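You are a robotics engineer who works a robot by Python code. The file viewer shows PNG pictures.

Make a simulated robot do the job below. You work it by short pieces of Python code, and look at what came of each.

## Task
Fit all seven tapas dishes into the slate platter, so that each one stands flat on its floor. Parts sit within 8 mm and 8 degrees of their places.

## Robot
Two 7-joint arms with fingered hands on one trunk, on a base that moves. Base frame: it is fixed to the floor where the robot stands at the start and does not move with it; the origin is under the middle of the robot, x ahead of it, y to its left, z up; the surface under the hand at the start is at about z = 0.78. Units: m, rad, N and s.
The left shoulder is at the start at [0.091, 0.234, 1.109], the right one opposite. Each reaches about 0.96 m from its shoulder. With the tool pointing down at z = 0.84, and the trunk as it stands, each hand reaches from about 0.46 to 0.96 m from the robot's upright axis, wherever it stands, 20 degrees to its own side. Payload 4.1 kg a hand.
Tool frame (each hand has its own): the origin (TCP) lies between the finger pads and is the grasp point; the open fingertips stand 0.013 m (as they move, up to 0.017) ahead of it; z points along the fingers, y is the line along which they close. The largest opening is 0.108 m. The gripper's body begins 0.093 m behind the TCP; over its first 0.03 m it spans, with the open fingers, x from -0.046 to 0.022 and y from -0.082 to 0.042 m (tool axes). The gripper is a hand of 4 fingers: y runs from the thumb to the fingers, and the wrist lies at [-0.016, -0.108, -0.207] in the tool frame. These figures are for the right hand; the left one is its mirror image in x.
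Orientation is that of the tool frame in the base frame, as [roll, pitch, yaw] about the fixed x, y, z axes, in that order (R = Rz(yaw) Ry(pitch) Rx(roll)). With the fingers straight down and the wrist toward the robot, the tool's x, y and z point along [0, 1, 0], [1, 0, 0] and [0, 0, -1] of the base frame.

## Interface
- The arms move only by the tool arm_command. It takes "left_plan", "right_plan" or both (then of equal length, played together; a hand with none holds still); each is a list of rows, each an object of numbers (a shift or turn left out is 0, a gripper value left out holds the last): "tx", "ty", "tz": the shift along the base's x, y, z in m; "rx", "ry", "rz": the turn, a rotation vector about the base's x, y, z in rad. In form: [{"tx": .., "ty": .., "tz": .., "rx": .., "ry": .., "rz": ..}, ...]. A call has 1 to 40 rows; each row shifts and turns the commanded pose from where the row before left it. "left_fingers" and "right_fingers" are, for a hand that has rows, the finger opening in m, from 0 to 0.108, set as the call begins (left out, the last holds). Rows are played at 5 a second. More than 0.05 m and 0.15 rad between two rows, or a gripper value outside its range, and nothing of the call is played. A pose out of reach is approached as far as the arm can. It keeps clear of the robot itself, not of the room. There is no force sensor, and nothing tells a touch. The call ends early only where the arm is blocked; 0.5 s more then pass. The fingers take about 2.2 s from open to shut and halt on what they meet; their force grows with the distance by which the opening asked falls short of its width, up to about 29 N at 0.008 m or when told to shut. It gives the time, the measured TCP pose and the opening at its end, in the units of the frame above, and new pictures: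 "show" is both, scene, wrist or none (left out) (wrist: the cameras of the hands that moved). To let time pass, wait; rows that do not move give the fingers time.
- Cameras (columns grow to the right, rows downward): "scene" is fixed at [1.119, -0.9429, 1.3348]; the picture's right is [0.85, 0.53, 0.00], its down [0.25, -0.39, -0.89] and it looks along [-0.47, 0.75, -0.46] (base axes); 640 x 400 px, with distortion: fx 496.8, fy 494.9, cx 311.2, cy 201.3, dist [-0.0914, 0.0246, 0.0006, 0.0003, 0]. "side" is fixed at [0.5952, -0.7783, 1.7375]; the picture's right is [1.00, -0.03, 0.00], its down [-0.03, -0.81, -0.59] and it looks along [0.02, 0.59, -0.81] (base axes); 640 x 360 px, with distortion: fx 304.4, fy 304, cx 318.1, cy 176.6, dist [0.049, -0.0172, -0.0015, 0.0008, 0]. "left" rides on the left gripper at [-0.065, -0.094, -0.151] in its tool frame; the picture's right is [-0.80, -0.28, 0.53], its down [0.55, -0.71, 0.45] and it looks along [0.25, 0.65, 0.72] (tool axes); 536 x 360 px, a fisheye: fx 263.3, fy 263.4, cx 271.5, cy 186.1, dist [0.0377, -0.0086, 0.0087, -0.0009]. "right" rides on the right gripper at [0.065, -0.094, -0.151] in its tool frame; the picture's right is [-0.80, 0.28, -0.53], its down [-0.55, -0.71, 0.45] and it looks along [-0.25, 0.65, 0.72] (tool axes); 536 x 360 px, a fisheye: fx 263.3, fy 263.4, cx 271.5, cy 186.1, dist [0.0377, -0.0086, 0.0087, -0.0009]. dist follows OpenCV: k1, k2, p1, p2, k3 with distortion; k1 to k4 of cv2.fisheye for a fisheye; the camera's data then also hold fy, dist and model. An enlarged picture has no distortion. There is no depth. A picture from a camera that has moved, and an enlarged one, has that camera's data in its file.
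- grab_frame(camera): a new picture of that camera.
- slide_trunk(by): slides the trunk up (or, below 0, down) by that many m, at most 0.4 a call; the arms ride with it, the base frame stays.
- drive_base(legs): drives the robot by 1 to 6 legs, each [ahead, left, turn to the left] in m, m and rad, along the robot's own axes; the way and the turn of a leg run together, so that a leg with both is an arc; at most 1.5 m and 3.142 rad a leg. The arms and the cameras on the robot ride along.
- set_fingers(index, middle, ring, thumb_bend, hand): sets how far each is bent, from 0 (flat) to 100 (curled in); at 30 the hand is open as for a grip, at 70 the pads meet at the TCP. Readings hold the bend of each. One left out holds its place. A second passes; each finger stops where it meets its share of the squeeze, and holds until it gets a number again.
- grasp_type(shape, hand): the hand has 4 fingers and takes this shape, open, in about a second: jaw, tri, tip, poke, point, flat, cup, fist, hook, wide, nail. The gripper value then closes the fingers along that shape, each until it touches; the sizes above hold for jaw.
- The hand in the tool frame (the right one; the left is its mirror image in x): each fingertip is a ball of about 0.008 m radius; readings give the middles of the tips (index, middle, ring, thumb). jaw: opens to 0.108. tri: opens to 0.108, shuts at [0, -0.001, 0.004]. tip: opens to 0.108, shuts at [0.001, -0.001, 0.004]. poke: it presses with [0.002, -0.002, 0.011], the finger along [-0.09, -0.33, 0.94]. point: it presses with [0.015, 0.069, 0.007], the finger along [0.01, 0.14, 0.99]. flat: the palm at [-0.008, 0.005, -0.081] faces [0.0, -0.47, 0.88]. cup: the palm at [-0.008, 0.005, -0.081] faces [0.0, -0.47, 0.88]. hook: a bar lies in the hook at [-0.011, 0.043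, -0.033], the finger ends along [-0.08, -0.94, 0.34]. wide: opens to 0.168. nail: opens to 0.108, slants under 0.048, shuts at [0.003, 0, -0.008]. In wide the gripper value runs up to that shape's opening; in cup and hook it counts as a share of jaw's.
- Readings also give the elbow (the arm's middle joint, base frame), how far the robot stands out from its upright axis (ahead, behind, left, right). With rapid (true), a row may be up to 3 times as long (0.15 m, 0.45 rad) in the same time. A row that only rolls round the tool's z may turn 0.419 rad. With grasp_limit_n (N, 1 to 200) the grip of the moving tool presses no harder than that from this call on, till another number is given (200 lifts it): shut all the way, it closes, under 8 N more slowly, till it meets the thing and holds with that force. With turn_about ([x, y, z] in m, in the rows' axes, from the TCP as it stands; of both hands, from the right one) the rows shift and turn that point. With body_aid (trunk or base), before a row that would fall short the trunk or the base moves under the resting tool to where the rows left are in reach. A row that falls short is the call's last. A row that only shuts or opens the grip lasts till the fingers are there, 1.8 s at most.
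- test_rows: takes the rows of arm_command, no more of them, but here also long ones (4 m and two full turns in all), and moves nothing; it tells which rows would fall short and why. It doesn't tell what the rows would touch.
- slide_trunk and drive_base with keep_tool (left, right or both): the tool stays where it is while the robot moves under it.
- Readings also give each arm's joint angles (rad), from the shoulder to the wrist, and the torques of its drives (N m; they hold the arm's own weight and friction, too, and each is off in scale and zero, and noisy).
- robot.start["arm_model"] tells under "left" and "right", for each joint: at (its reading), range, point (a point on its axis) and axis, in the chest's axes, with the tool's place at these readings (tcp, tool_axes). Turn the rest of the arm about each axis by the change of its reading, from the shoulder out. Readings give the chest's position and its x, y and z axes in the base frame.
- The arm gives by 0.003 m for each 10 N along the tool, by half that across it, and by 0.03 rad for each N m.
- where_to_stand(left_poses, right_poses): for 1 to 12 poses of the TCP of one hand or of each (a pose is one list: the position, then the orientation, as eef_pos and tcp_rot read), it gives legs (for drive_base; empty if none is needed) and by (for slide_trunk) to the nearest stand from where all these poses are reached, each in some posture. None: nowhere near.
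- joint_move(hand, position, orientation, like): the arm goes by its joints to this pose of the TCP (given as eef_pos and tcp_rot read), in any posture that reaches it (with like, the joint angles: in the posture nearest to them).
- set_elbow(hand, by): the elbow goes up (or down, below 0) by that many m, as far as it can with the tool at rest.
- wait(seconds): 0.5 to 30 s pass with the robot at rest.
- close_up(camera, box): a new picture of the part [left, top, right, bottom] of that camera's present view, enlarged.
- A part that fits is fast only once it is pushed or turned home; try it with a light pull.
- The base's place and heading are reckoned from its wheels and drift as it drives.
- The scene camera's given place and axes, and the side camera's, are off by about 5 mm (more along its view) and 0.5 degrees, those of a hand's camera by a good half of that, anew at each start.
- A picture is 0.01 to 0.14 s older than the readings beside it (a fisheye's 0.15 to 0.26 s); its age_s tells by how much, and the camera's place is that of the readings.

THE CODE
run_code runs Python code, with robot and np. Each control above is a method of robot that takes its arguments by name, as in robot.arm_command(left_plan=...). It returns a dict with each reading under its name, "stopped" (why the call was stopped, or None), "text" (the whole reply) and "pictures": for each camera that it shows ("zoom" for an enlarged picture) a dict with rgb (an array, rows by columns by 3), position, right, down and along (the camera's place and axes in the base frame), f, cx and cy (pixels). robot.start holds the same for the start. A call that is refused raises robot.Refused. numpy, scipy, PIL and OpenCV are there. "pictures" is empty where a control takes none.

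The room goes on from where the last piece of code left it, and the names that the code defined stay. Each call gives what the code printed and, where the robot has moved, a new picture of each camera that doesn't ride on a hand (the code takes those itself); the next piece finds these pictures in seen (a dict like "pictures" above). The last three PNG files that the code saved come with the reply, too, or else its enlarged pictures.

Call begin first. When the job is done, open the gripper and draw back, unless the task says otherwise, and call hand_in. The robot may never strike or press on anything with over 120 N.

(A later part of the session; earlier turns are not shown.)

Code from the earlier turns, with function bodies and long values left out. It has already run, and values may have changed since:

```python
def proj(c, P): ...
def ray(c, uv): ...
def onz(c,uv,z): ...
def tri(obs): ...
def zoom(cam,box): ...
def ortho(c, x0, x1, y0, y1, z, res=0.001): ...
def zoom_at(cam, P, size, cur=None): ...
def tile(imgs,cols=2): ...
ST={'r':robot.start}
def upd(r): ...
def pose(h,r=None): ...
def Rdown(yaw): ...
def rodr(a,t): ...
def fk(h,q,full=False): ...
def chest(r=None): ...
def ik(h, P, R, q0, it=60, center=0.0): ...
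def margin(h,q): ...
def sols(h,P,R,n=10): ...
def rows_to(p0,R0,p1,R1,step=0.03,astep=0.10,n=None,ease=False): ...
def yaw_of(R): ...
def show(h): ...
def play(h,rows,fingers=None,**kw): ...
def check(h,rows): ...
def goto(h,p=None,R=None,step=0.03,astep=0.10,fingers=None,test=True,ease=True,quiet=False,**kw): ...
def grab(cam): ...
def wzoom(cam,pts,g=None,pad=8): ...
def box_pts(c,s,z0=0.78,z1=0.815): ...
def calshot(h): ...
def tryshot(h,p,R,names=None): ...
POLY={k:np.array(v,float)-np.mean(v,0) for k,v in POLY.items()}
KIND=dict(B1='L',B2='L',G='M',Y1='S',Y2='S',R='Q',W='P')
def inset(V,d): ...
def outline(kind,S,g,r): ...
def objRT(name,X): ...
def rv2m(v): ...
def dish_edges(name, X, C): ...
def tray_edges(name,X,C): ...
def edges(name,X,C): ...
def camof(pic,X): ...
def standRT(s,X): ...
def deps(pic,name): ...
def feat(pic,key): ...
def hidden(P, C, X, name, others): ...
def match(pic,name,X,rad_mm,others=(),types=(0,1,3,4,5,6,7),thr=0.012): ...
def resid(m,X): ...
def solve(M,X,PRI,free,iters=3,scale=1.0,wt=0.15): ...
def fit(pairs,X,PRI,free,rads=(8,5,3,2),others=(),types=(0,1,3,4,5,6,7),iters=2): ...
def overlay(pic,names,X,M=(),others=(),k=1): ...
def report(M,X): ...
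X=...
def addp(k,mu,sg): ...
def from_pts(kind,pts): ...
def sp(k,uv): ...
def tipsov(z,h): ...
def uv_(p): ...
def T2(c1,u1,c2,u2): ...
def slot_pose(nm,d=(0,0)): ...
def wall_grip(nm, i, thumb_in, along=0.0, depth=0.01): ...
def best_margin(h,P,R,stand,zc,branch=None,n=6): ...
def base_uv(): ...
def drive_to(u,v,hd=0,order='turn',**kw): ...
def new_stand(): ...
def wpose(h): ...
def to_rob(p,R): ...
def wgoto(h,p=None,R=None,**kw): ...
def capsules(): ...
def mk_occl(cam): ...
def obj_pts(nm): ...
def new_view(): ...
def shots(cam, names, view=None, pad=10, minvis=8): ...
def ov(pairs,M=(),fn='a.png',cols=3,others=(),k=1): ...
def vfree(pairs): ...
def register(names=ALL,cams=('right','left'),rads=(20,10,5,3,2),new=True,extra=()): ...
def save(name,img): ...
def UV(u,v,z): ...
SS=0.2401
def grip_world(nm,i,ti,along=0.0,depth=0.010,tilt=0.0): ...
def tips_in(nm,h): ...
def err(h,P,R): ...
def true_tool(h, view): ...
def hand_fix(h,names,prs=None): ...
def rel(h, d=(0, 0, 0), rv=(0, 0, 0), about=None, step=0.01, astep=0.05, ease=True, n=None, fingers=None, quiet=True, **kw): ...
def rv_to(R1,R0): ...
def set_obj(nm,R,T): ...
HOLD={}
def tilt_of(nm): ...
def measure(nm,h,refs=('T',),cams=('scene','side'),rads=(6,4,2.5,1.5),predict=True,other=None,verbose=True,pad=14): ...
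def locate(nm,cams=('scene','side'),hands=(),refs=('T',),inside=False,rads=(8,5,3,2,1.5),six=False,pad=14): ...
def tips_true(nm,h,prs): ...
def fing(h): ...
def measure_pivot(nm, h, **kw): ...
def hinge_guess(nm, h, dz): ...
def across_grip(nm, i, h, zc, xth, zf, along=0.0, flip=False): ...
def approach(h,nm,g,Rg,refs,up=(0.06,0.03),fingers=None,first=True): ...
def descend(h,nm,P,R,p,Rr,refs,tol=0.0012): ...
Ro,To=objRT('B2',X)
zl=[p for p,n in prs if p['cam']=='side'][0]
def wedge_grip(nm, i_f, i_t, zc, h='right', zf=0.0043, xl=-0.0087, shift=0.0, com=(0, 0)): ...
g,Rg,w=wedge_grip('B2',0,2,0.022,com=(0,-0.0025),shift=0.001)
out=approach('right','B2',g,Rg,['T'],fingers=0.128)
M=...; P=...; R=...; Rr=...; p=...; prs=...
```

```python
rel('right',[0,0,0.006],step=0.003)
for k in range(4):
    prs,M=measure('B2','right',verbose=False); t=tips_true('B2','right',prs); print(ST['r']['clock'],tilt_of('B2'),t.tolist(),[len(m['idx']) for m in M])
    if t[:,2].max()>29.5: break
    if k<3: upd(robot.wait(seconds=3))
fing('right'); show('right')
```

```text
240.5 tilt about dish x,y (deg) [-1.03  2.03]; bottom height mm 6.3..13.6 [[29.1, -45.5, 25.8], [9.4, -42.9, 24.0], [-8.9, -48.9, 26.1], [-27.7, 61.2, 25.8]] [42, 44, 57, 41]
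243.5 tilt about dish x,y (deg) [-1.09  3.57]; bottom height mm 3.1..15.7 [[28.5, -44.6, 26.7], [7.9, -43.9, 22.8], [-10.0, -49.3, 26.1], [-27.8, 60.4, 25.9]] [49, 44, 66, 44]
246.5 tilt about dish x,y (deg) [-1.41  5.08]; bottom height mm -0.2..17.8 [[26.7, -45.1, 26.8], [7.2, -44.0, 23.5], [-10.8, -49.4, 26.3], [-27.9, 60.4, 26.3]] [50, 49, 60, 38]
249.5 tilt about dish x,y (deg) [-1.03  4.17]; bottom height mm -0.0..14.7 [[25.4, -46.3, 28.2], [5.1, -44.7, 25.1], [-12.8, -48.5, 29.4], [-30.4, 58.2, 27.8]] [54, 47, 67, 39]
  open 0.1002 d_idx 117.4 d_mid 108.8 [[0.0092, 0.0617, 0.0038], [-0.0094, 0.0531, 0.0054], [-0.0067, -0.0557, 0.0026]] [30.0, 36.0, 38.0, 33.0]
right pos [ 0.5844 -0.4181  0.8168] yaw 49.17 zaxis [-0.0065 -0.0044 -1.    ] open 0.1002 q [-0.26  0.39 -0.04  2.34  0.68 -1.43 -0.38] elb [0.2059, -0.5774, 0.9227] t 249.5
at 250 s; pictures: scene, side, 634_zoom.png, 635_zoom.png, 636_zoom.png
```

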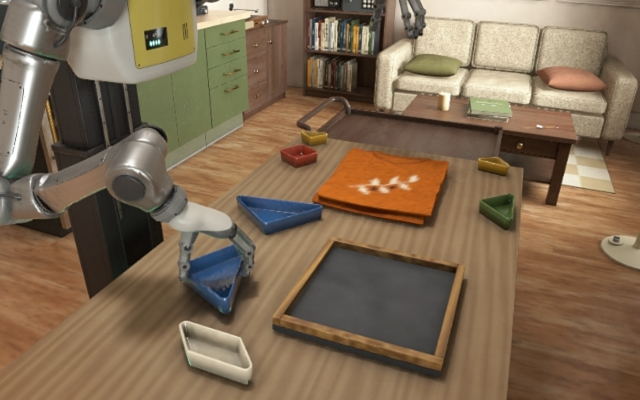

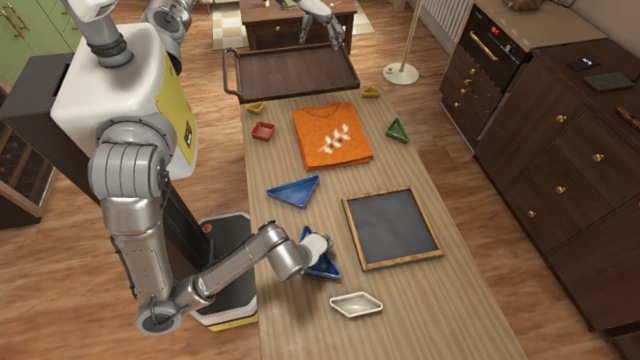

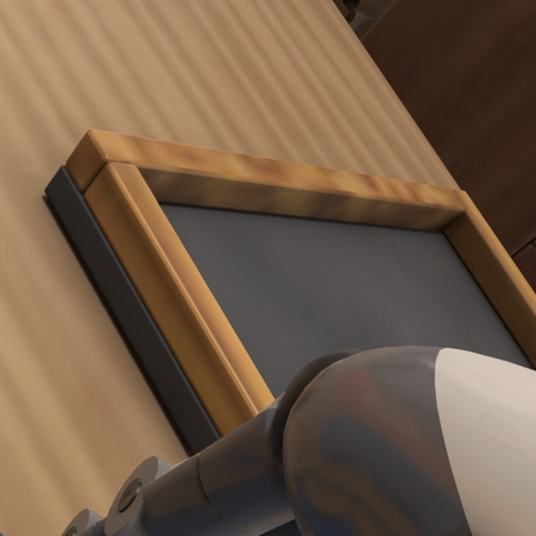

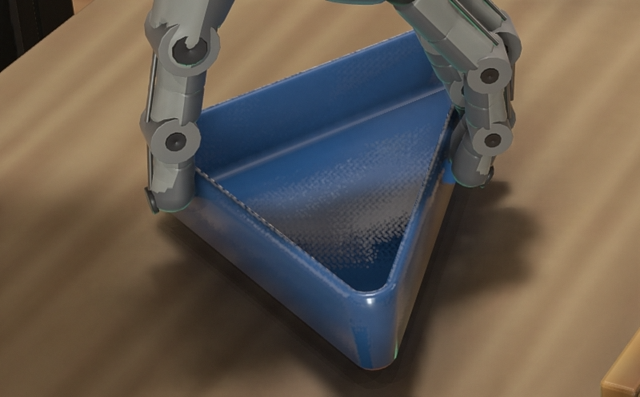

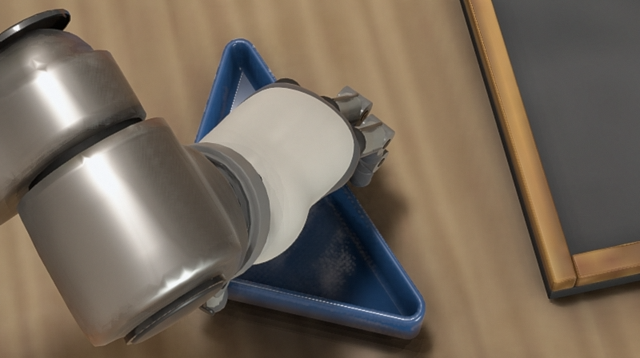

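```python
rel('right',[0,0,-0.007],step=0.003,fingers=None)
play('right',[{}]*2,fingers=0.122,grasp_limit_n=200); upd(robot.wait(seconds=0.5))
prs,M=locate('B2',hands=['right'],rads=(12,8,5,3,2,1.5))
def sf(h,i=None,m=None,r=None,t=None):
    a={k:float(v) for k,v in dict(index=i,middle=m,ring=r,thumb_bend=t).items() if v is not None}
    rr=upd(robot.set_fingers(hand=h,**a)); print('  sf',a,rr[h+'_fingertips'],rr[h+'_bend'],rr['clock']); return rr
rel('right',[0,0,0.04],step=0.012)
r=upd(robot.set_elbow(hand='right',by=0.15)); show('right')
for v in [(25,31,37,28),(20,20,20,20),(30,30,30,30),(30.5,36,42,35.5),(25,31,37,30)]: sf('right',*v)
```

```text
B2 [ 588.7569 -403.5024    0.        0.        0.     2071.1779] [('scene', 'B2', '78/85', 0.15), ('side', 'B2', '35/57', 0.15), ('right', 'B2', '55/70', 0.08), ('right', 'T', '42/57', 0.07)] sd [0.1375 0.1935 0.001  0.001  0.001  1.9413]
right pos [ 0.5868 -0.419   0.8507] yaw 49.23 zaxis [-0.0069 -0.008  -0.9999] open 0.1172 q [-0.19  1.04 -0.43  2.4   0.66 -0.96  0.19] elb [0.2782, -0.7445, 1.0687] t 259.8
  sf {'index': 25.0, 'middle': 31.0, 'ring': 37.0, 'thumb_bend': 28.0} [[0.0094, 0.0696, 0.0009], [-0.0094, 0.0599, 0.0046], [-0.0271, 0.0528, 0.0002], [-0.0088, -0.0626, 0.0012]] [25.0, 31.0, 37.0, 31.0] 260.9
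  sf {'index': 20.0, 'middle': 20.0, 'ring': 20.0, 'thumb_bend': 20.0} [[0.0095, 0.0775, -0.0037], [-0.0101, 0.0817, 0.0012], [-0.0296, 0.0778, -0.0051], [-0.009, -0.0695, -0.0007]] [20.0, 20.0, 20.0, 24.0] 261.8
  sf {'index': 30.0, 'middle': 30.0, 'ring': 30.0, 'thumb_bend': 30.0} [[0.0086, 0.0621, 0.0038], [-0.0091, 0.0618, 0.0039], [-0.0274, 0.0626, -0.0006], [-0.0071, -0.0614, 0.0017]] [30.0, 30.0, 30.0, 31.0] 262.7
  sf {'index': 30.5, 'middle': 36.0, 'ring': 42.0, 'thumb_bend': 35.5} [[0.0086, 0.0621, 0.0038], [-0.0095, 0.0542, 0.0042], [-0.0273, 0.0464, 0.0005], [-0.007, -0.0545, 0.0032]] [30.0, 36.0, 42.0, 34.0] 263.6
  sf {'index': 25.0, 'middle': 31.0, 'ring': 37.0, 'thumb_bend': 30.0} [[0.0094, 0.0699, 0.0008], [-0.0089, 0.0596, 0.0039], [-0.0271, 0.0522, 0.0004], [-0.0061, -0.0606, 0.0029]] [25.0, 31.0, 37.0, 32.0] 264.5
at 265 s; pictures: scene, side, 642_zoom.png, 644_zoom.png, 645_zoom.png
```

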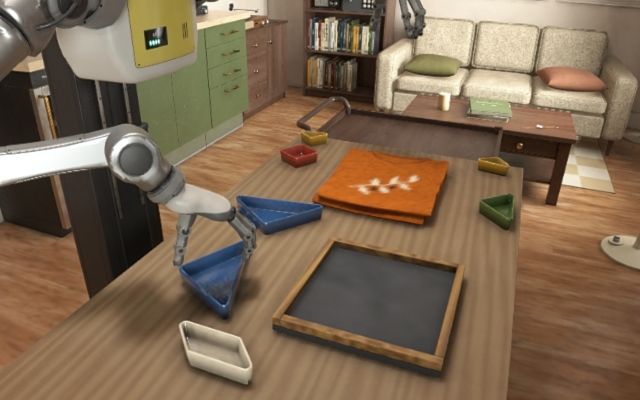

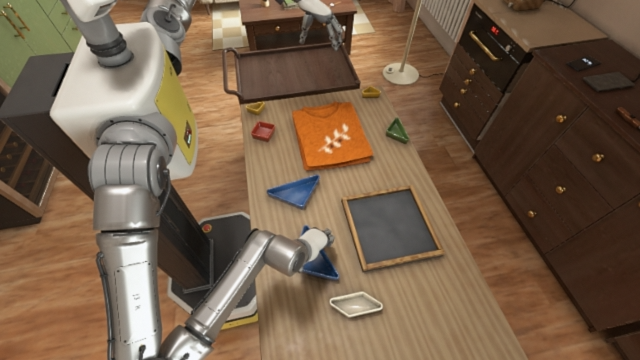

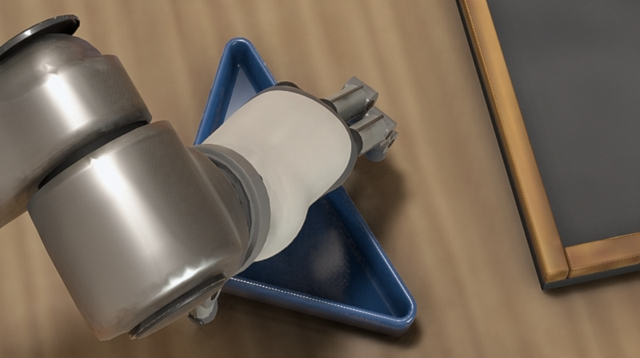

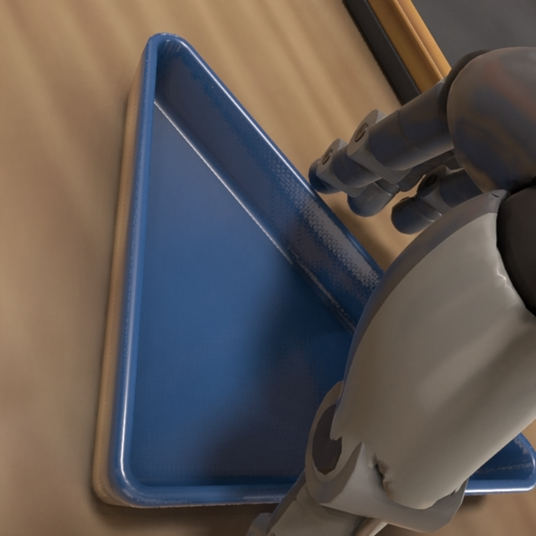

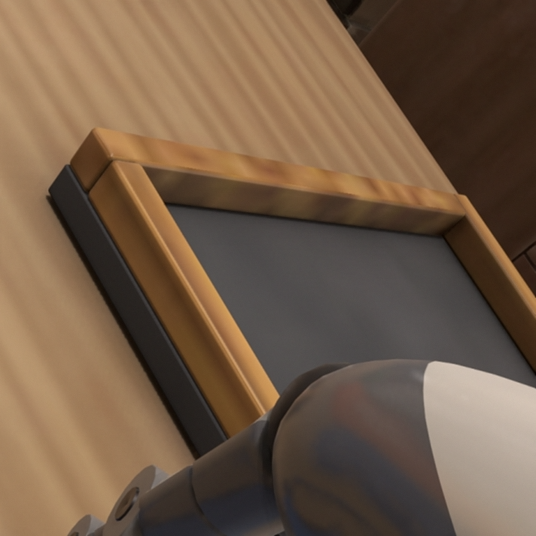

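```python
def bends_for(nm,h,g,Rg,i_f,i_t,zc,dist_f,dist_t):
    # bends that put the ball centres at these distances from the walls, with the tool at (g,Rg) in the dish frame
    V,N=inset(POLY[KIND[nm]]*SS/4,0.0012+0.002*(1-zc/0.031)); s=-1 if h=='left' else 1; out=[]
    for x in (0.0088,-0.0097,-0.0272):
        p0=g[:2]+Rg[:2,0]*x*s; y=(dist_f+N[i_f]@(V[i_f]-p0))/(N[i_f]@Rg[:2,1])
        out.append(30+(0.0618-y)/(0.00131 if y<0.0618 else 0.0016))
    y=-0.055
    for _ in range(3):
        x=0.001+0.135*y; p0=g[:2]+Rg[:2,0]*x*s; y=(dist_t+N[i_t]@(V[i_t]-p0))/(N[i_t]@Rg[:2,1])
    out.append(30+(y+0.061)/(0.00128 if y>-0.061 else 0.00085))
    return np.round(out,1)
zc=0.020
g,Rg,w=wedge_grip('B2',0,2,zc,com=(0,-0.0025),shift=0.002)
bo=bends_for('B2','right',g,Rg,0,2,zc,0.015,0.0155); bt=bends_for('B2','right',g,Rg,0,2,zc,0.0085,0.009); bc=bends_for('B2','right',g,Rg,0,2,zc,0.006,0.005); print(bo,bt,bc)
sf('right',*bo)
out=approach('right','B2',g,Rg,['T'],up=(0.05,0.028),first=False)
P,R,p,Rr,prs,M=out; prs,M=descend('right','B2',P,R,p,Rr,['T'],tol=0.0016)
sf('right',*bt); sf('right',*bc)
prs,M=measure('B2','right',predict=False); print(tips_true('B2','right',prs).tolist())
rel('right',[0,0,0.009],step=0.003); fing('right')
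prs,M=measure('B2','right'); print(tips_true('B2','right',prs).tolist())
ov(prs,M,cols=2)
```

```text
[23.  27.8 32.8 23.4] [27.4 32.7 38.2 30.8] [29.1 34.7 40.3 34. ]
  sf {'index': 23.0, 'middle': 27.8, 'ring': 32.8, 'thumb_bend': 23.4} [[0.0085, 0.0676, 0.0011], [-0.0089, 0.0681, 0.0046], [-0.0272, 0.0588, 0.0006], [-0.0079, -0.0677, -0.0003]] [25.0, 27.0, 32.0, 26.0] 265.4
  hand fix mm [ 1.0389 -0.6312 -0.0755] deg [ 0.1107 -0.1765  0.1725] [('B2', 48, 0.15), ('T', 44, 0.18)]
  hand fix mm [ 1.8114 -0.6196  0.8   ] deg [ 0.0591 -0.1759  0.1821] [('B2', 48, 0.12), ('T', 34, 0.13)]
  left to go [  1.4832   1.2076 -27.7837] [-0.0853 -0.0182 -0.1865]
  hand fix mm [ 1.1929  0.0717 -0.1052] deg [ 0.1374 -0.1428  0.2595] [('B2', 50, 0.16), ('T', 34, 0.17)]
  off [-0.3351  3.301   0.0788] [0.1634 0.0513 0.264 ]
  hand fix mm [0.5456 0.3824 1.3348] deg [ 0.0704 -0.0522  0.0089] [('B2', 42, 0.12), ('T', 43, 0.06)]
  off [ 0.4315 -1.6832 -0.4847] [-0.3245 -0.1073 -0.0451]
  tips [[38.3, -53.7, 25.1], [19.2, -54.9, 19.0], [-1.3, -53.3, 23.2], [-31.7, 71.0, 24.4]]
  sf {'index': 27.4, 'middle': 32.7, 'ring': 38.2, 'thumb_bend': 30.8} [[0.0092, 0.0675, 0.001], [-0.0086, 0.0597, 0.0047], [-0.0271, 0.0523, 0.0002], [-0.0073, -0.0597, 0.0024]] [26.0, 32.0, 38.0, 33.0] 270.3
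  sf {'index': 29.1, 'middle': 34.7, 'ring': 40.3, 'thumb_bend': 34.0} [[0.0085, 0.0663, 0.0022], [-0.0094, 0.0563, 0.0051], [-0.0268, 0.0492, -0.0003], [-0.0069, -0.0596, 0.0011]] [27.0, 34.0, 40.0, 35.0] 271.5
  [('right', 'B2', '49/67', 0.09), ('right', 'T', '37/46', 0.11), ('scene', 'B2', '66/76', 0.1), ('side', 'B2', '41/60', 0.12)] sd [0.1822 0.3241 0.2296 3.8505 4.447  2.0568] view [-1.1628 -1.0409 -0.0034 -1.8036  1.5064 -0.2237]
  B2 tilt about dish x,y (deg) [ 0.63 -0.05]; bottom height mm -0.5..0.8
  tips in dish mm [[34.6, -46.8, 22.1], [14.2, -44.3, 19.3], [-27.0, 64.1, 22.5]]
[[34.6, -46.8, 22.1], [14.2, -44.3, 19.3], [-4.5, -44.2, 24.8], [-27.0, 64.1, 22.5]]
  open 0.1046 d_idx 118.1 d_mid 113.4 [[0.0085, 0.061, 0.0045], [-0.0094, 0.0563, 0.0051], [-0.0069, -0.0571, 0.0032]] [29.0, 34.0, 40.0, 33.0]
  [('right', 'B2', '45/59', 0.16), ('right', 'T', '34/48', 0.06), ('scene', 'B2', '81/93', 0.15), ('side', 'B2', '41/58', 0.11)] sd [0.199  0.3381 0.2711 3.9313 4.6298 2.5237] view [ 0.1822  1.3536 -0.0741 -0.186   1.1623  1.5953]
  B2 tilt about dish x,y (deg) [3.96 0.07]; bottom height mm 0.4..8.1
  tips in dish mm [[29.0, -45.8, 28.4], [10.6, -47.5, 28.0], [-25.8, 59.8, 22.8]]
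[[29.0, -45.8, 28.4], [10.6, -47.5, 28.0], [-8.1, -46.4, 33.5], [-25.8, 59.8, 22.8]]
at 273 s; pictures: scene, side, a.png
```

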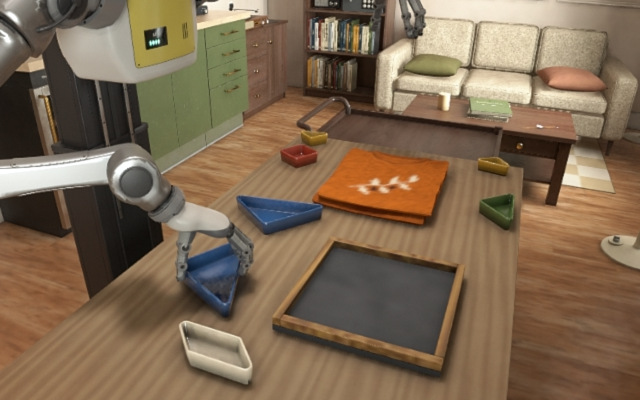

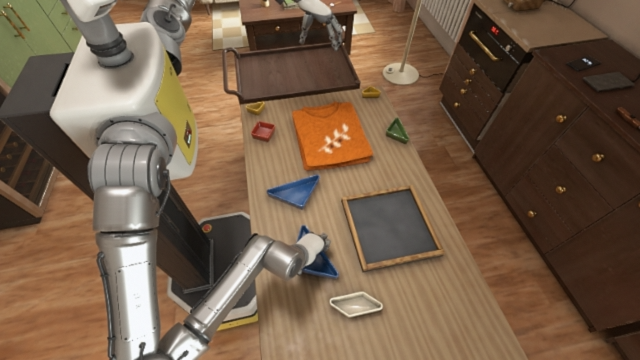

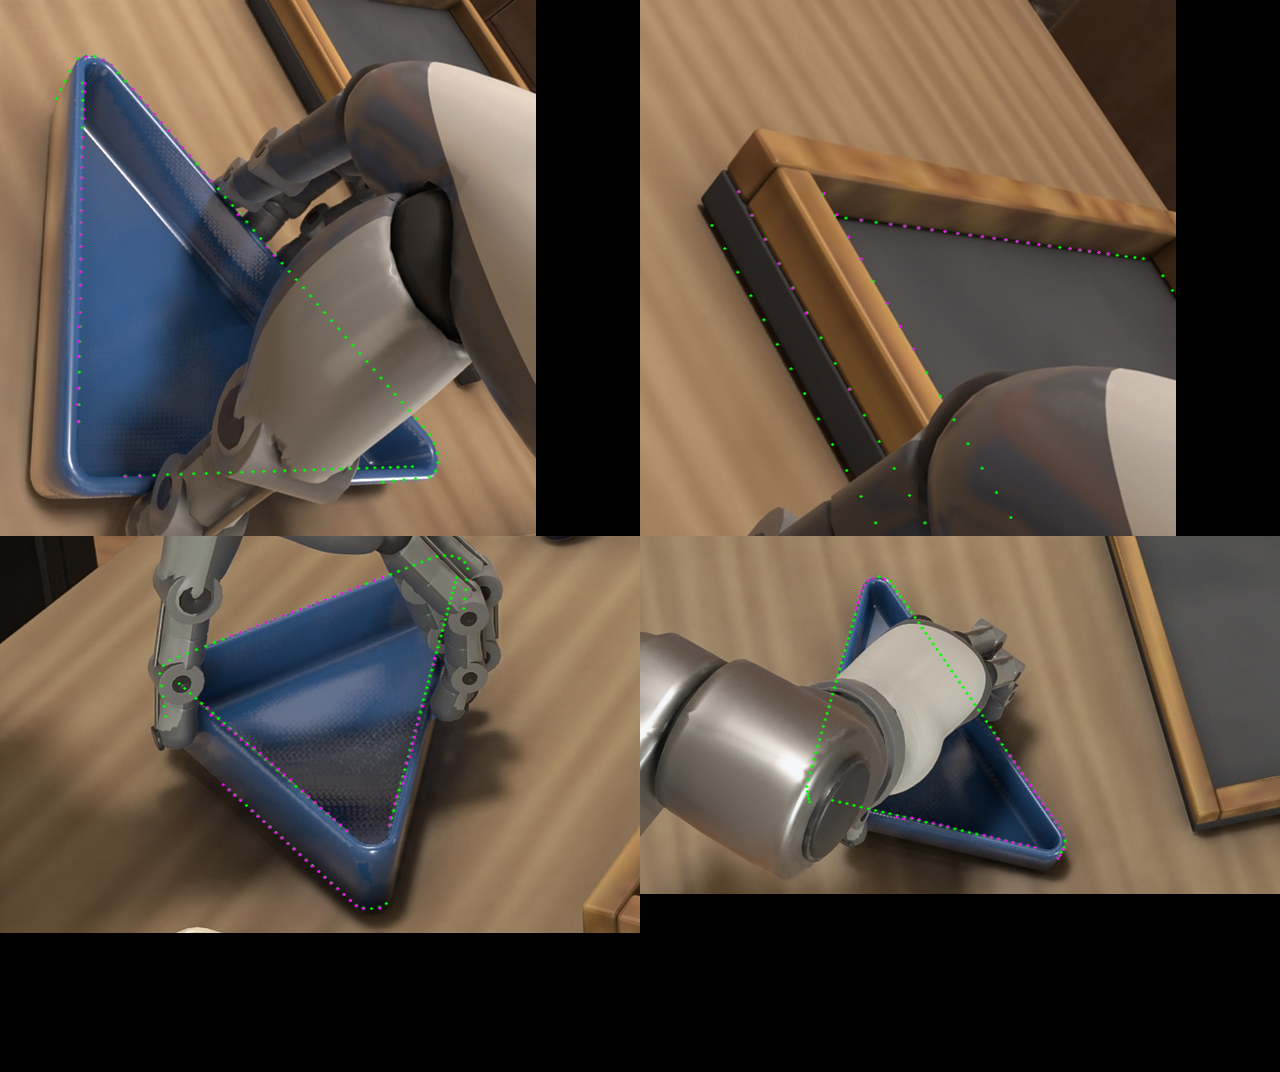

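```python
rel('right',[0,0,-0.008],step=0.003)
sf('right',20,24,30,18)
rel('right',[0,0,0.05],step=0.012)
upd(robot.slide_trunk(by=0.05))
prs,M=locate('B2',hands=['right'],rads=(12,8,5,3,2,1.5))
print(uv_([*X['B2'][:2],0]),np.degrees(X['B2'][5])-10)
for v in [(30,30,30,15),(30,30,30,20),(30,30,30,25),(26,26,26,15)]: sf('right',*v)
show('right')
```

```text
sf {'index': 20.0, 'middle': 24.0, 'ring': 30.0, 'thumb_bend': 18.0} [[0.0083, 0.0724, -0.0016], [-0.0096, 0.0726, 0.0025], [-0.0271, 0.0618, 0.0009], [-0.0087, -0.0719, -0.0023]] [22.0, 24.0, 30.0, 21.0] 275.3
  B2 [ 582.9156 -402.7435    0.        0.        0.     2112.542 ] [('scene', 'B2', '106/124', 0.11), ('side', 'B2', '40/59', 0.12), ('right', 'B2', '81/97', 0.1), ('right', 'T', '42/60', 0.11)] sd [0.1205 0.1778 0.001  0.001  0.001  1.6053]
[ 0.5041 -0.4978  0.    ] 111.039740049832
  sf {'index': 30.0, 'middle': 30.0, 'ring': 30.0, 'thumb_bend': 15.0} [[0.0081, 0.0592, 0.0039], [-0.0098, 0.0613, 0.0042], [-0.0271, 0.0618, 0.0009], [-0.0092, -0.0727, -0.0027]] [31.0, 30.0, 30.0, 15.0] 279.1
  sf {'index': 30.0, 'middle': 30.0, 'ring': 30.0, 'thumb_bend': 20.0} [[0.0081, 0.0592, 0.0039], [-0.0098, 0.0613, 0.0042], [-0.0271, 0.0618, 0.0009], [-0.0093, -0.0702, -0.0011]] [31.0, 30.0, 30.0, 26.0] 280.0
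  sf {'index': 30.0, 'middle': 30.0, 'ring': 30.0, 'thumb_bend': 25.0} [[0.0081, 0.0592, 0.0039], [-0.0098, 0.0613, 0.0042], [-0.0271, 0.0618, 0.0009], [-0.0081, -0.0655, -0.0001]] [31.0, 30.0, 30.0, 24.0] 280.9
  sf {'index': 26.0, 'middle': 26.0, 'ring': 26.0, 'thumb_bend': 15.0} [[0.0093, 0.0668, 0.0022], [-0.0097, 0.0693, 0.0035], [-0.028, 0.0677, -0.0011], [-0.0094, -0.0731, -0.003]] [26.0, 26.0, 26.0, 23.0] 281.8
right pos [ 0.5765 -0.4141  0.9031] yaw 50.66 zaxis [-0.0012 -0.0062 -1.    ] open 0.126 q [-0.2   1.06 -0.43  2.44  0.66 -0.96  0.18] elb [0.2746, -0.7484, 1.1188] t 281.8
at 282 s; pictures: scene, side, 689_zoom.png, 691_zoom.png, 692_zoom.png
```

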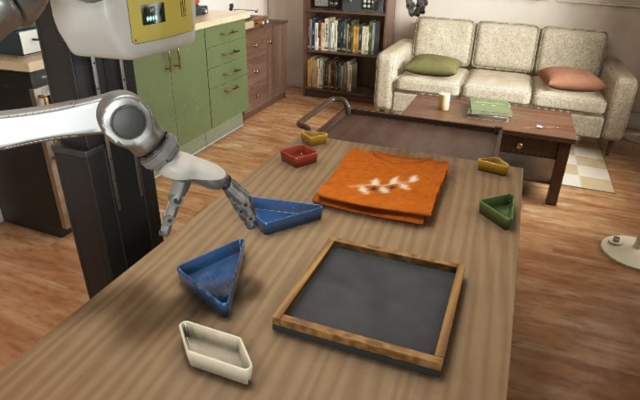

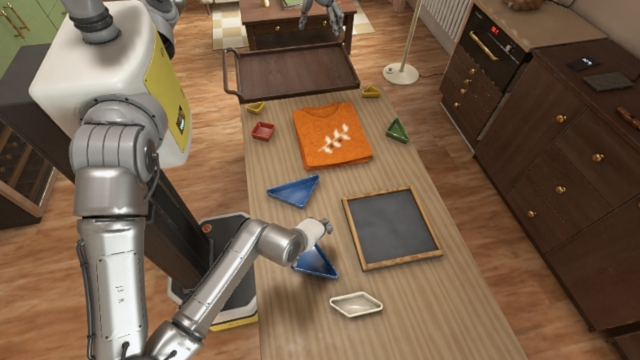

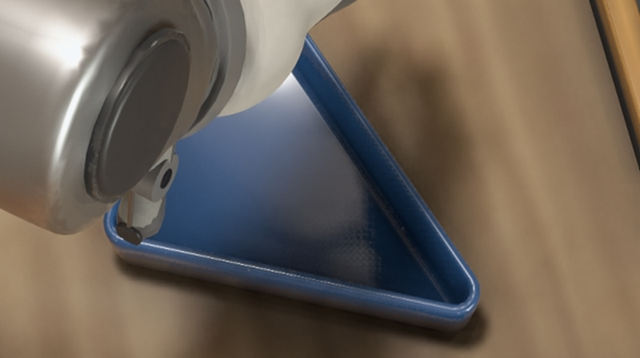

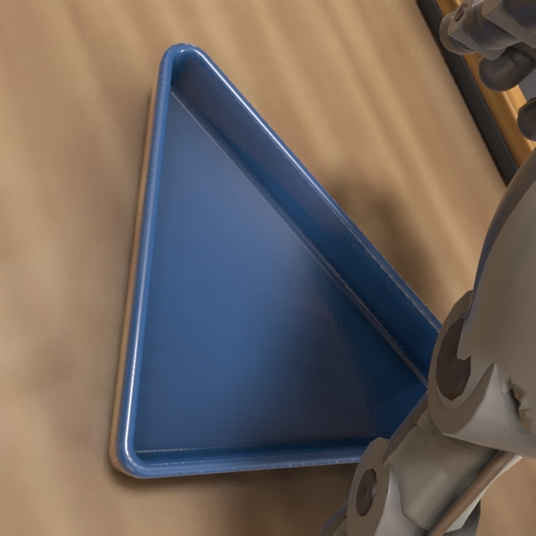

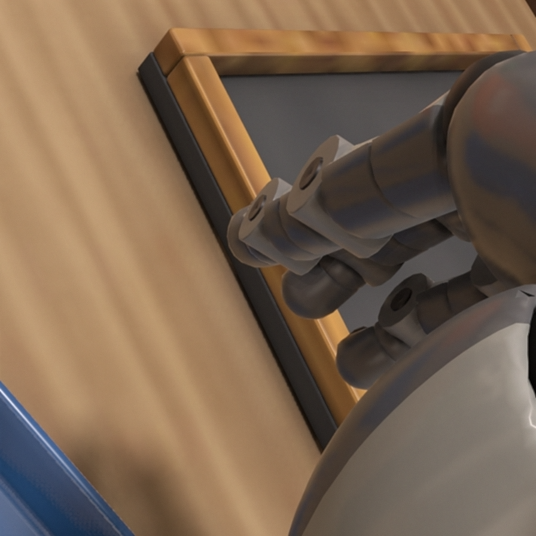

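```python
upd(robot.grasp_type(shape='wide',hand='right'))
g,Rg,w=across_grip('B2',0,'right',0.023,-0.0082,0.0030); Rg=Rg@rodr([1,0,0],np.radians(-0.8))
Ro,To=objRT('B2',X); P,R=Ro@g+To,Ro@Rg
wgoto('right',P+[0,0,0.06],R,fingers=0.128,grasp_limit_n=200)
OFF=dict(B2=(0.002,0.002),B1=(0.002,0.002))
Rs_,Ts_=slot_pose('B2',OFF['B2']); P1,R1=Rs_@g+Ts_,Rs_@Rg
def path_rows(h,wps,**kw):
    p,R=pose(h); rows=[]
    for P,RR in wps:
        a,b=to_rob(P,RR); rows+=rows_to(p,R,a,b,0.045,0.14); p,R=a,b
    return rows
rows=path_rows('right',[(P,R),(P+[0,0,0.045],R),(P1+[0,0,0.03],R1),(P1,R1)]); print(len(rows),check('right',rows))
out=approach('right','B2',g,Rg,['T'],first=False)
P,R,p,Rr,prs,M=out; prs,M=descend('right','B2',P,R,p,Rr,['T'],tol=0.0008); show('right')
ov(prs,M,cols=2)
```

```text
right pos [ 0.5624 -0.4118  0.8665] yaw 30.72 zaxis [ 0.0064  0.0061 -1.    ] open 0.1269 q [-0.33  0.78 -0.43  2.4   0.27 -1.06  0.4 ] elb [0.2049, -0.6906, 1.0461] t 284.8
13 (True, 'every row is in reach\nright fingertips at the last pose, as now bent (base frame): [[0.981, -0.266, 0.823], [0.986, -0.284, 0.823], [0.992, -0.3, 0.828], [0.852, -0.305, 0.821]]')
  hand fix mm [0.4641 0.9745 1.023 ] deg [ 0.1111 -0.2091  0.2837] [('B2', 62, 0.06), ('T', 59, 0.1)]
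  hand fix mm [-0.0642  0.2723  0.9111] deg [ 0.0927 -0.1385  0.153 ] [('B2', 57, 0.08), ('T', 70, 0.11)]
  left to go [  0.2384   1.6213 -31.0039] [ 0.3044  0.3884 -0.1759]
  hand fix mm [0.5655 0.3458 1.1054] deg [ 0.0364 -0.155   0.0473] [('B2', 51, 0.1), ('T', 66, 0.11)]
  off [ 1.5579  0.9698 -0.1017] [ 0.1103 -0.1874  0.0707]
  hand fix mm [0.7501 0.3228 1.1195] deg [ 0.1661 -0.45    0.4266] [('B2', 52, 0.12), ('T', 61, 0.14)]
  off [-1.2534 -0.2623  0.5143] [-0.0041  0.0392 -0.1226]
  tips [[17.1, -52.2, 29.9], [-1.8, -52.6, 29.6], [-18.9, -53.2, 33.8], [-0.3, 89.9, 29.4]]
right pos [ 0.5608 -0.4123  0.8052] yaw 30.32 zaxis [ 0.0043  0.0037 -1.    ] open 0.1292 q [-0.35  0.71 -0.47  2.23  0.21 -0.92  0.36] elb [0.1894, -0.6671, 1.0339] t 288.3
at 288 s; pictures: scene, side, a.png
```

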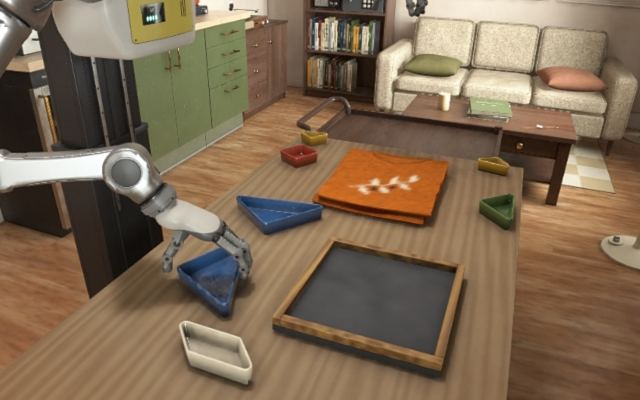

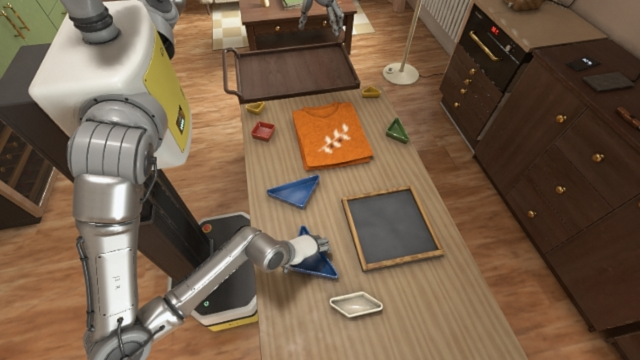

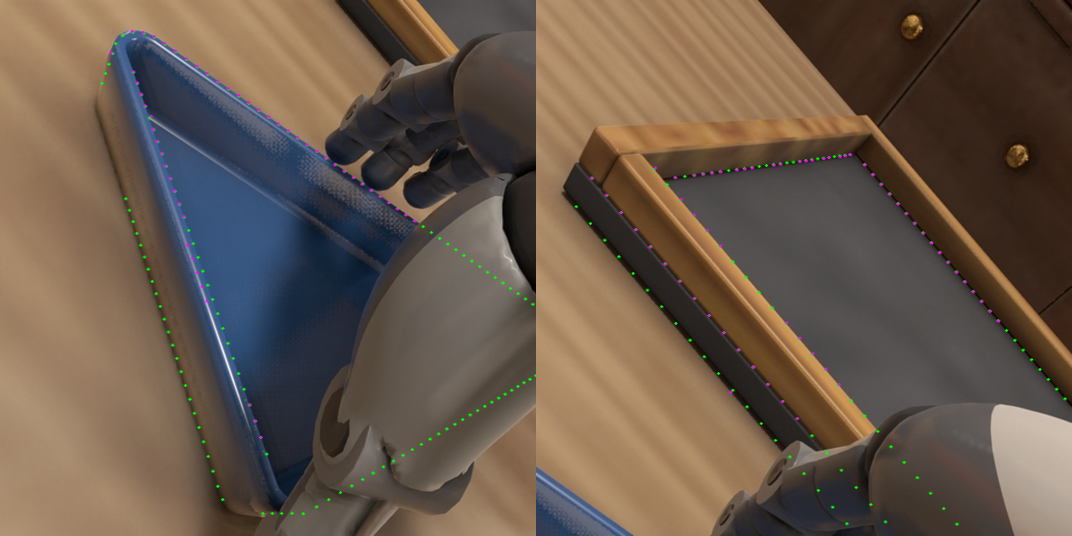

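```python
rel('right',[0,0,-0.0017],n=1,ease=False)
play('right',[{}]*3,fingers=0.0,grasp_limit_n=16); upd(robot.wait(seconds=1.0)); fing('right')
prs,M=measure('B2','right',predict=False); t=tips_true('B2','right',prs); print(t.tolist())
if abs(t[3,0])<2.0:
    rel('right',[0,0,0.010],step=0.005,ease=False); fing('right')
    prs,M=measure('B2','right'); print(tips_true('B2','right',prs).tolist(),ST['r']['clock'])
ov(prs,M,cols=2)
```

```text
open 0.0914 d_idx 98.5 d_mid 104.8 [[0.0081, 0.0448, 0.0048], [-0.0099, 0.0511, 0.0035], [-0.0061, -0.0537, 0.0031]] [42.0, 38.0, 35.0, 34.0]
  [('right', 'B2', '8/74', 0.36), ('right', 'T', '67/92', 0.08), ('scene', 'B2', '47/88', 0.27), ('side', 'B2', '16/70', 0.32)] sd [ 0.4011  0.7705  0.4469 10.7681  7.1605  4.9574] view [ 0.7418 -0.3656  0.5968  0.4053 -1.905  -2.7865]
  B2 tilt about dish x,y (deg) [-5.67 -2.91]; bottom height mm -2.3..13.3
  tips in dish mm [[18.3, -32.6, 9.4], [-0.3, -36.5, 11.4], [18.0, 66.4, 20.3]]
[[18.3, -32.6, 9.4], [-0.3, -36.5, 11.4], [-17.9, -39.6, 15.2], [18.0, 66.4, 20.3]]
at 292 s; pictures: scene, side, a.png
```

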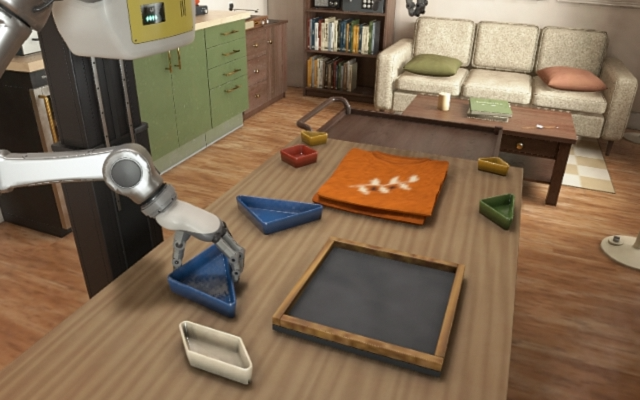

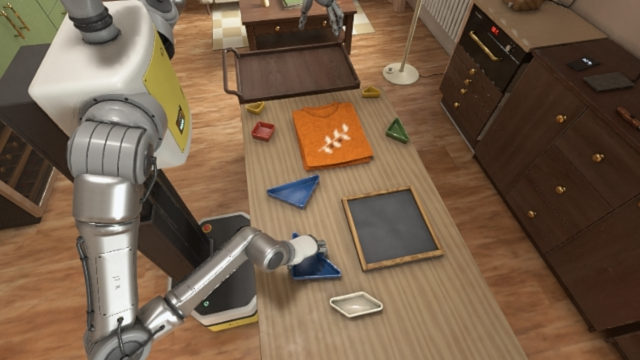

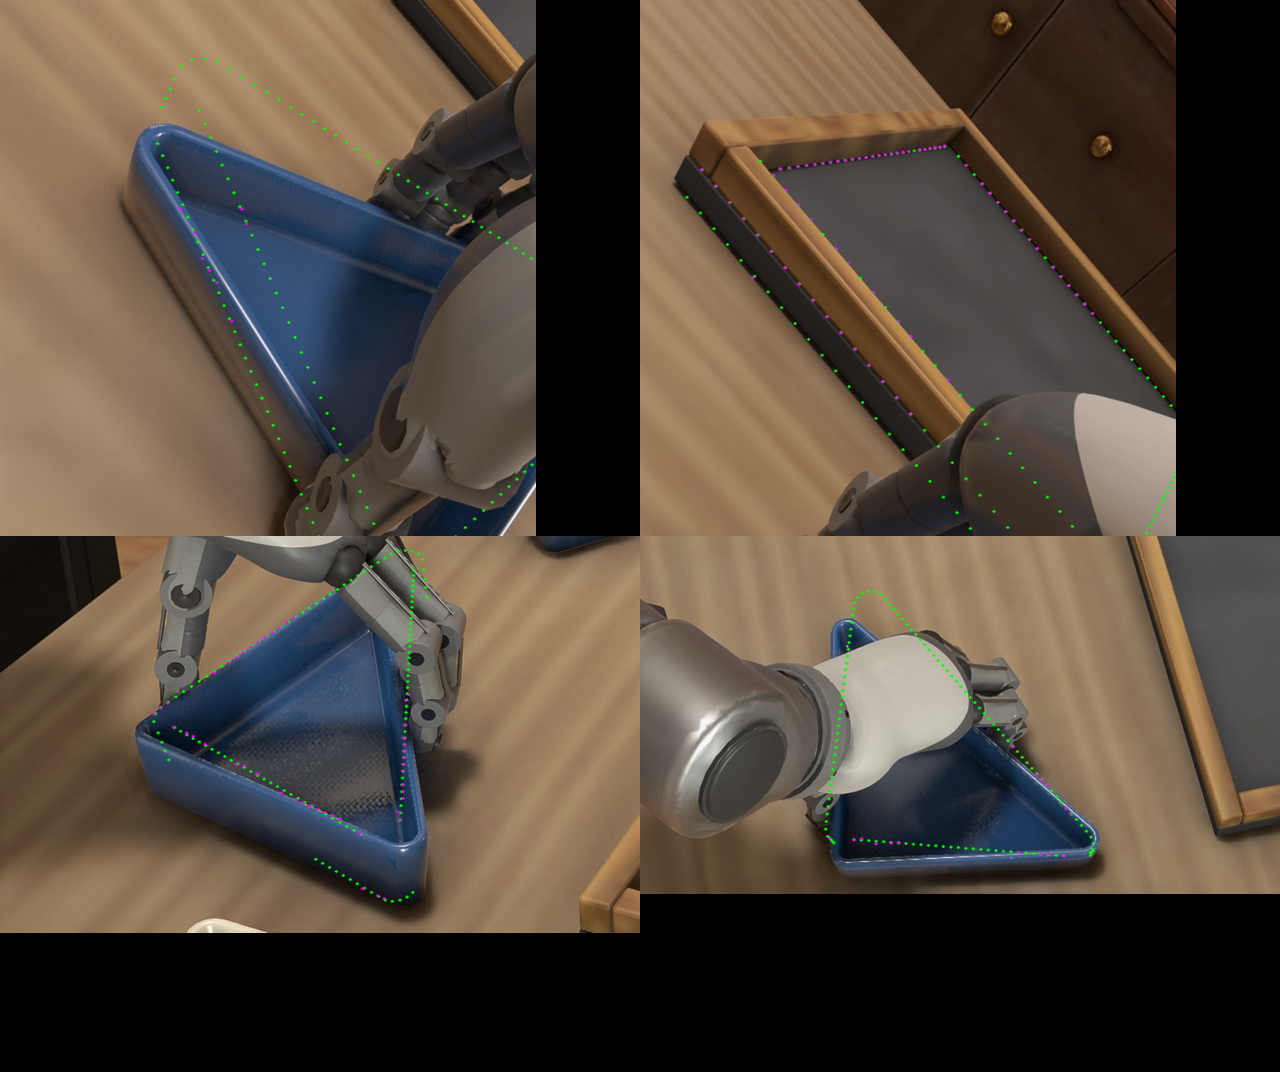

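```python
zl=[p for p,n in prs if p['cam']=='side'][0]
HOLD.pop('B2',None)
play('right',[{}]*2,fingers=0.125,grasp_limit_n=200); upd(robot.wait(seconds=0.5)); rel('right',[0,0,0.055],step=0.012)
X['B2'][:]=from_pts('L',onz(camof(zl,X),[(462,308),(203,80),(192,322)],0.8105)[:,:2]); print(X['B2'])
prs,M=locate('B2',hands=['right'],rads=(12,8,5,3,2,1.5))
print(uv_([*X['B2'][:2],0]),np.degrees(X['B2'][5])-10)
g,Rg,w=wedge_grip('B2',0,2,0.0155,com=(0,-0.0025),shift=0.004)
Ro,To=objRT('B2',X); P,R=Ro@g+To,Ro@Rg
wgoto('right',P+[0,0,0.06],R,fingers=0.128)
Rs_,Ts_=slot_pose('B2',(-0.028,-0.006)); P1,R1=Rs_@g+Ts_,Rs_@Rg
rows=path_rows('right',[(P,R),(P+[0,0,0.05],R),(P1+[0,0,0.036],R1),(P1,R1)]); print(len(rows),check('right',rows))
out=approach('right','B2',g,Rg,['T','W'],up=(0.06,0.035),first=False)
P,R,p,Rr,prs,M=out; prs,M=descend('right','B2',P,R,p,Rr,['T','W'],tol=0.002); show('right')
ov(prs,M,cols=3)
```

```text
[ 0.5779 -0.42    0.      0.      0.      2.3581]
  B2 [ 579.3728 -419.2212    0.        0.        0.     2375.9007] [('scene', 'B2', '136/155', 0.06), ('side', 'B2', '60/77', 0.25), ('right', 'B2', '52/65', 0.07), ('right', 'T', '65/87', 0.09)] sd [0.1108 0.1172 0.001  0.001  0.001  1.3104]
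[ 0.4978 -0.5135  0.    ] 126.12908550546464
right pos [ 0.5679 -0.4309  0.8586] yaw 68.37 zaxis [ 0.0041  0.0022 -1.    ] open 0.1279 q [-0.1   1.23 -0.61  2.3   0.94 -0.68 -0.2 ] elb [0.3116, -0.7708, 1.1747] t 297.9
13 (True, 'every row is in reach\nright fingertips at the last pose, as now bent (base frame): [[0.95, -0.256, 0.816], [0.961, -0.272, 0.816], [0.97, -0.287, 0.82], [0.839, -0.347, 0.818]]')
  hand fix mm [ 1.057  -0.0829  0.8999] deg [ 0.1263  0.0355 -0.3824] [('B2', 54, 0.1), ('W', 29, 0.04)]
  hand fix mm [ 1.4802 -0.5239  0.9215] deg [-0.0386 -0.1216  0.0006] [('B2', 52, 0.1), ('W', 28, 0.02)]
  left to go [ -1.0087   1.3237 -35.4029] [-0.1048  0.181  -0.4792]
  hand fix mm [0.7903 0.5921 2.1664] deg [ 0.0761 -0.1237  0.0327] [('B2', 49, 0.11), ('W', 33, 0.03)]
  off [-0.2217  3.2073 -0.0502] [ 0.1189  0.5325 -0.0029]
  hand fix mm [ 1.4419  1.3124 -0.8636] deg [ 0.126   0.145  -0.0322] [('B2', 45, 0.22), ('W', 31, 0.04)]
  off [ 0.1389  0.9267 -2.8813] [-0.0818  0.161  -0.0694]
  tips [[40.8, -51.9, 18.8], [23.7, -59.5, 18.9], [6.9, -66.0, 22.6], [-29.8, 73.3, 20.3]]
right pos [ 0.5655 -0.4316  0.7976] yaw 68.42 zaxis [ 0.0005 -0.0041 -1.    ] open 0.1279 q [-0.1   1.13 -0.69  2.16  0.9  -0.64 -0.28] elb [0.3068, -0.7544, 1.1392] t 301.3
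at 301 s; pictures: scene, side, a.png
```

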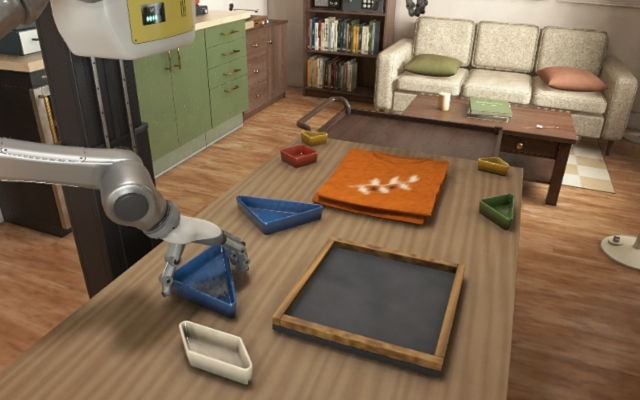

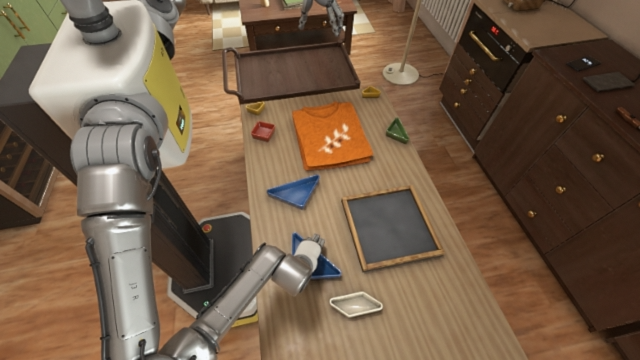

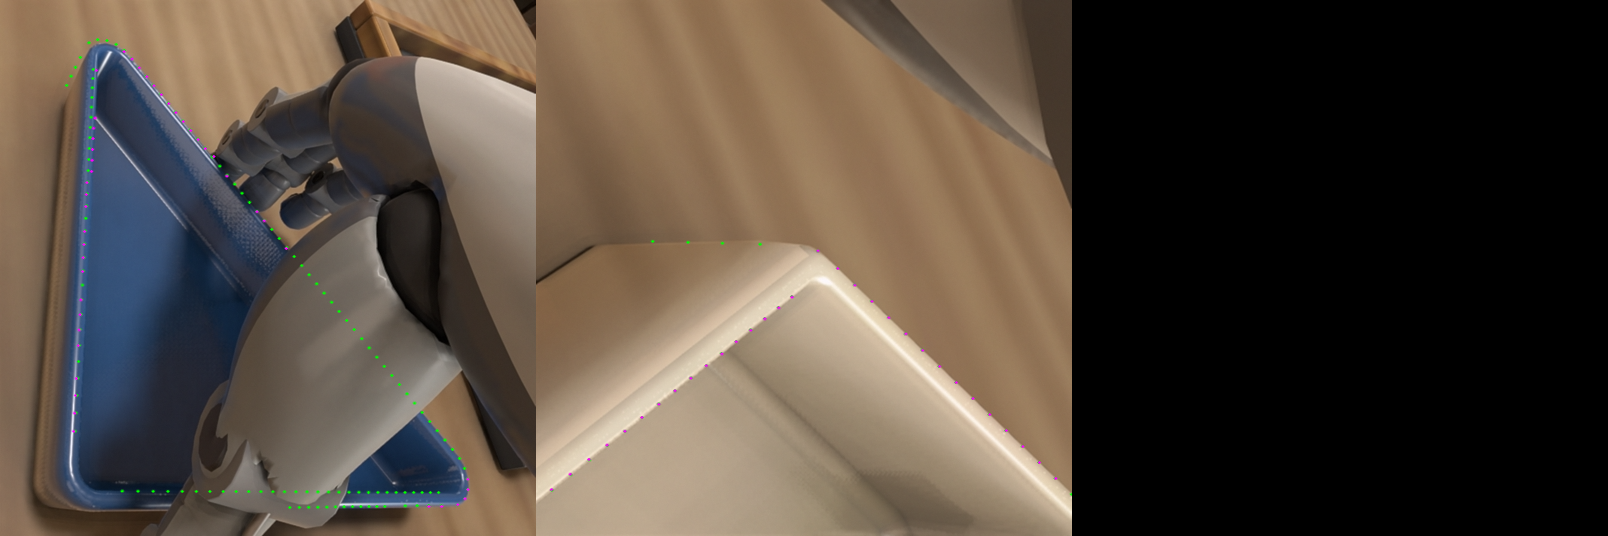

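```python
rel('right',[0,0,0.002],n=1,ease=False)
play('right',[{}]*3,fingers=0.0,grasp_limit_n=14); upd(robot.wait(seconds=0.7)); fing('right')
prs,M=measure('B2','right',refs=('T','W'),predict=False,rads=(10,6,4,2.5,1.5)); t=tips_true('B2','right',prs); print(t.tolist())
if -34<t[3,0]<-18:
    rel('right',[0,0,0.014],step=0.007,ease=False); fing('right')
    prs,M=measure('B2','right',refs=('T','W')); print(tips_true('B2','right',prs).tolist(),ST['r']['clock'])
ov(prs,M,cols=3)
```

```text
open 0.1082 d_idx 126.6 d_mid 115.4 [[0.0085, 0.0667, 0.0011], [-0.0113, 0.0555, 0.0035], [-0.0072, -0.0599, 0.0033]] [28.0, 34.0, 35.0, 29.0]
  [('right', 'B2', '47/66', 0.16), ('right', 'W', '39/40', 0.07), ('scene', 'B2', '82/94', 0.1), ('side', 'B2', '52/57', 0.13)] sd [0.1666 0.2458 0.2239 5.1605 4.0917 1.7811] view [-0.0795  0.1854 -0.343  -0.5371 -0.8148  1.6785]
  B2 tilt about dish x,y (deg) [-0.32  0.02]; bottom height mm -0.6..0.1
  tips in dish mm [[37.3, -46.1, 19.8], [14.7, -43.1, 17.5], [-25.0, 65.3, 19.0]]
[[37.3, -46.1, 19.8], [14.7, -43.1, 17.5], [0.2, -49.1, 21.3], [-25.0, 65.3, 19.0]]
  open 0.0978 d_idx 107.9 d_mid 100.0 [[0.0073, 0.0589, 0.0045], [-0.0095, 0.051, 0.0037], [-0.0066, -0.049, 0.0051]] [33.0, 37.0, 35.0, 32.0]
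  [('right', 'B2', '25/71', 0.36), ('right', 'W', '37/38', 0.03), ('scene', 'B2', '61/108', 0.29), ('side', 'B2', '8/56', 0.48)] sd [0.4446 0.44   0.458  6.5621 5.979  3.6018] view [-2.1696  0.2623 -0.8486  0.2506  1.8218  1.137 ]
  B2 tilt about dish x,y (deg) [-0.45  1.42]; bottom height mm 8.6..13.6
  tips in dish mm [[31.2, -44.3, 19.0], [12.7, -43.0, 19.4], [-20.5, 51.4, 18.4]]
[[31.2, -44.3, 19.0], [12.7, -43.0, 19.4], [-2.2, -53.5, 22.9], [-20.5, 51.4, 18.4]] 305.6
at 306 s; pictures: scene, side, a.png
```

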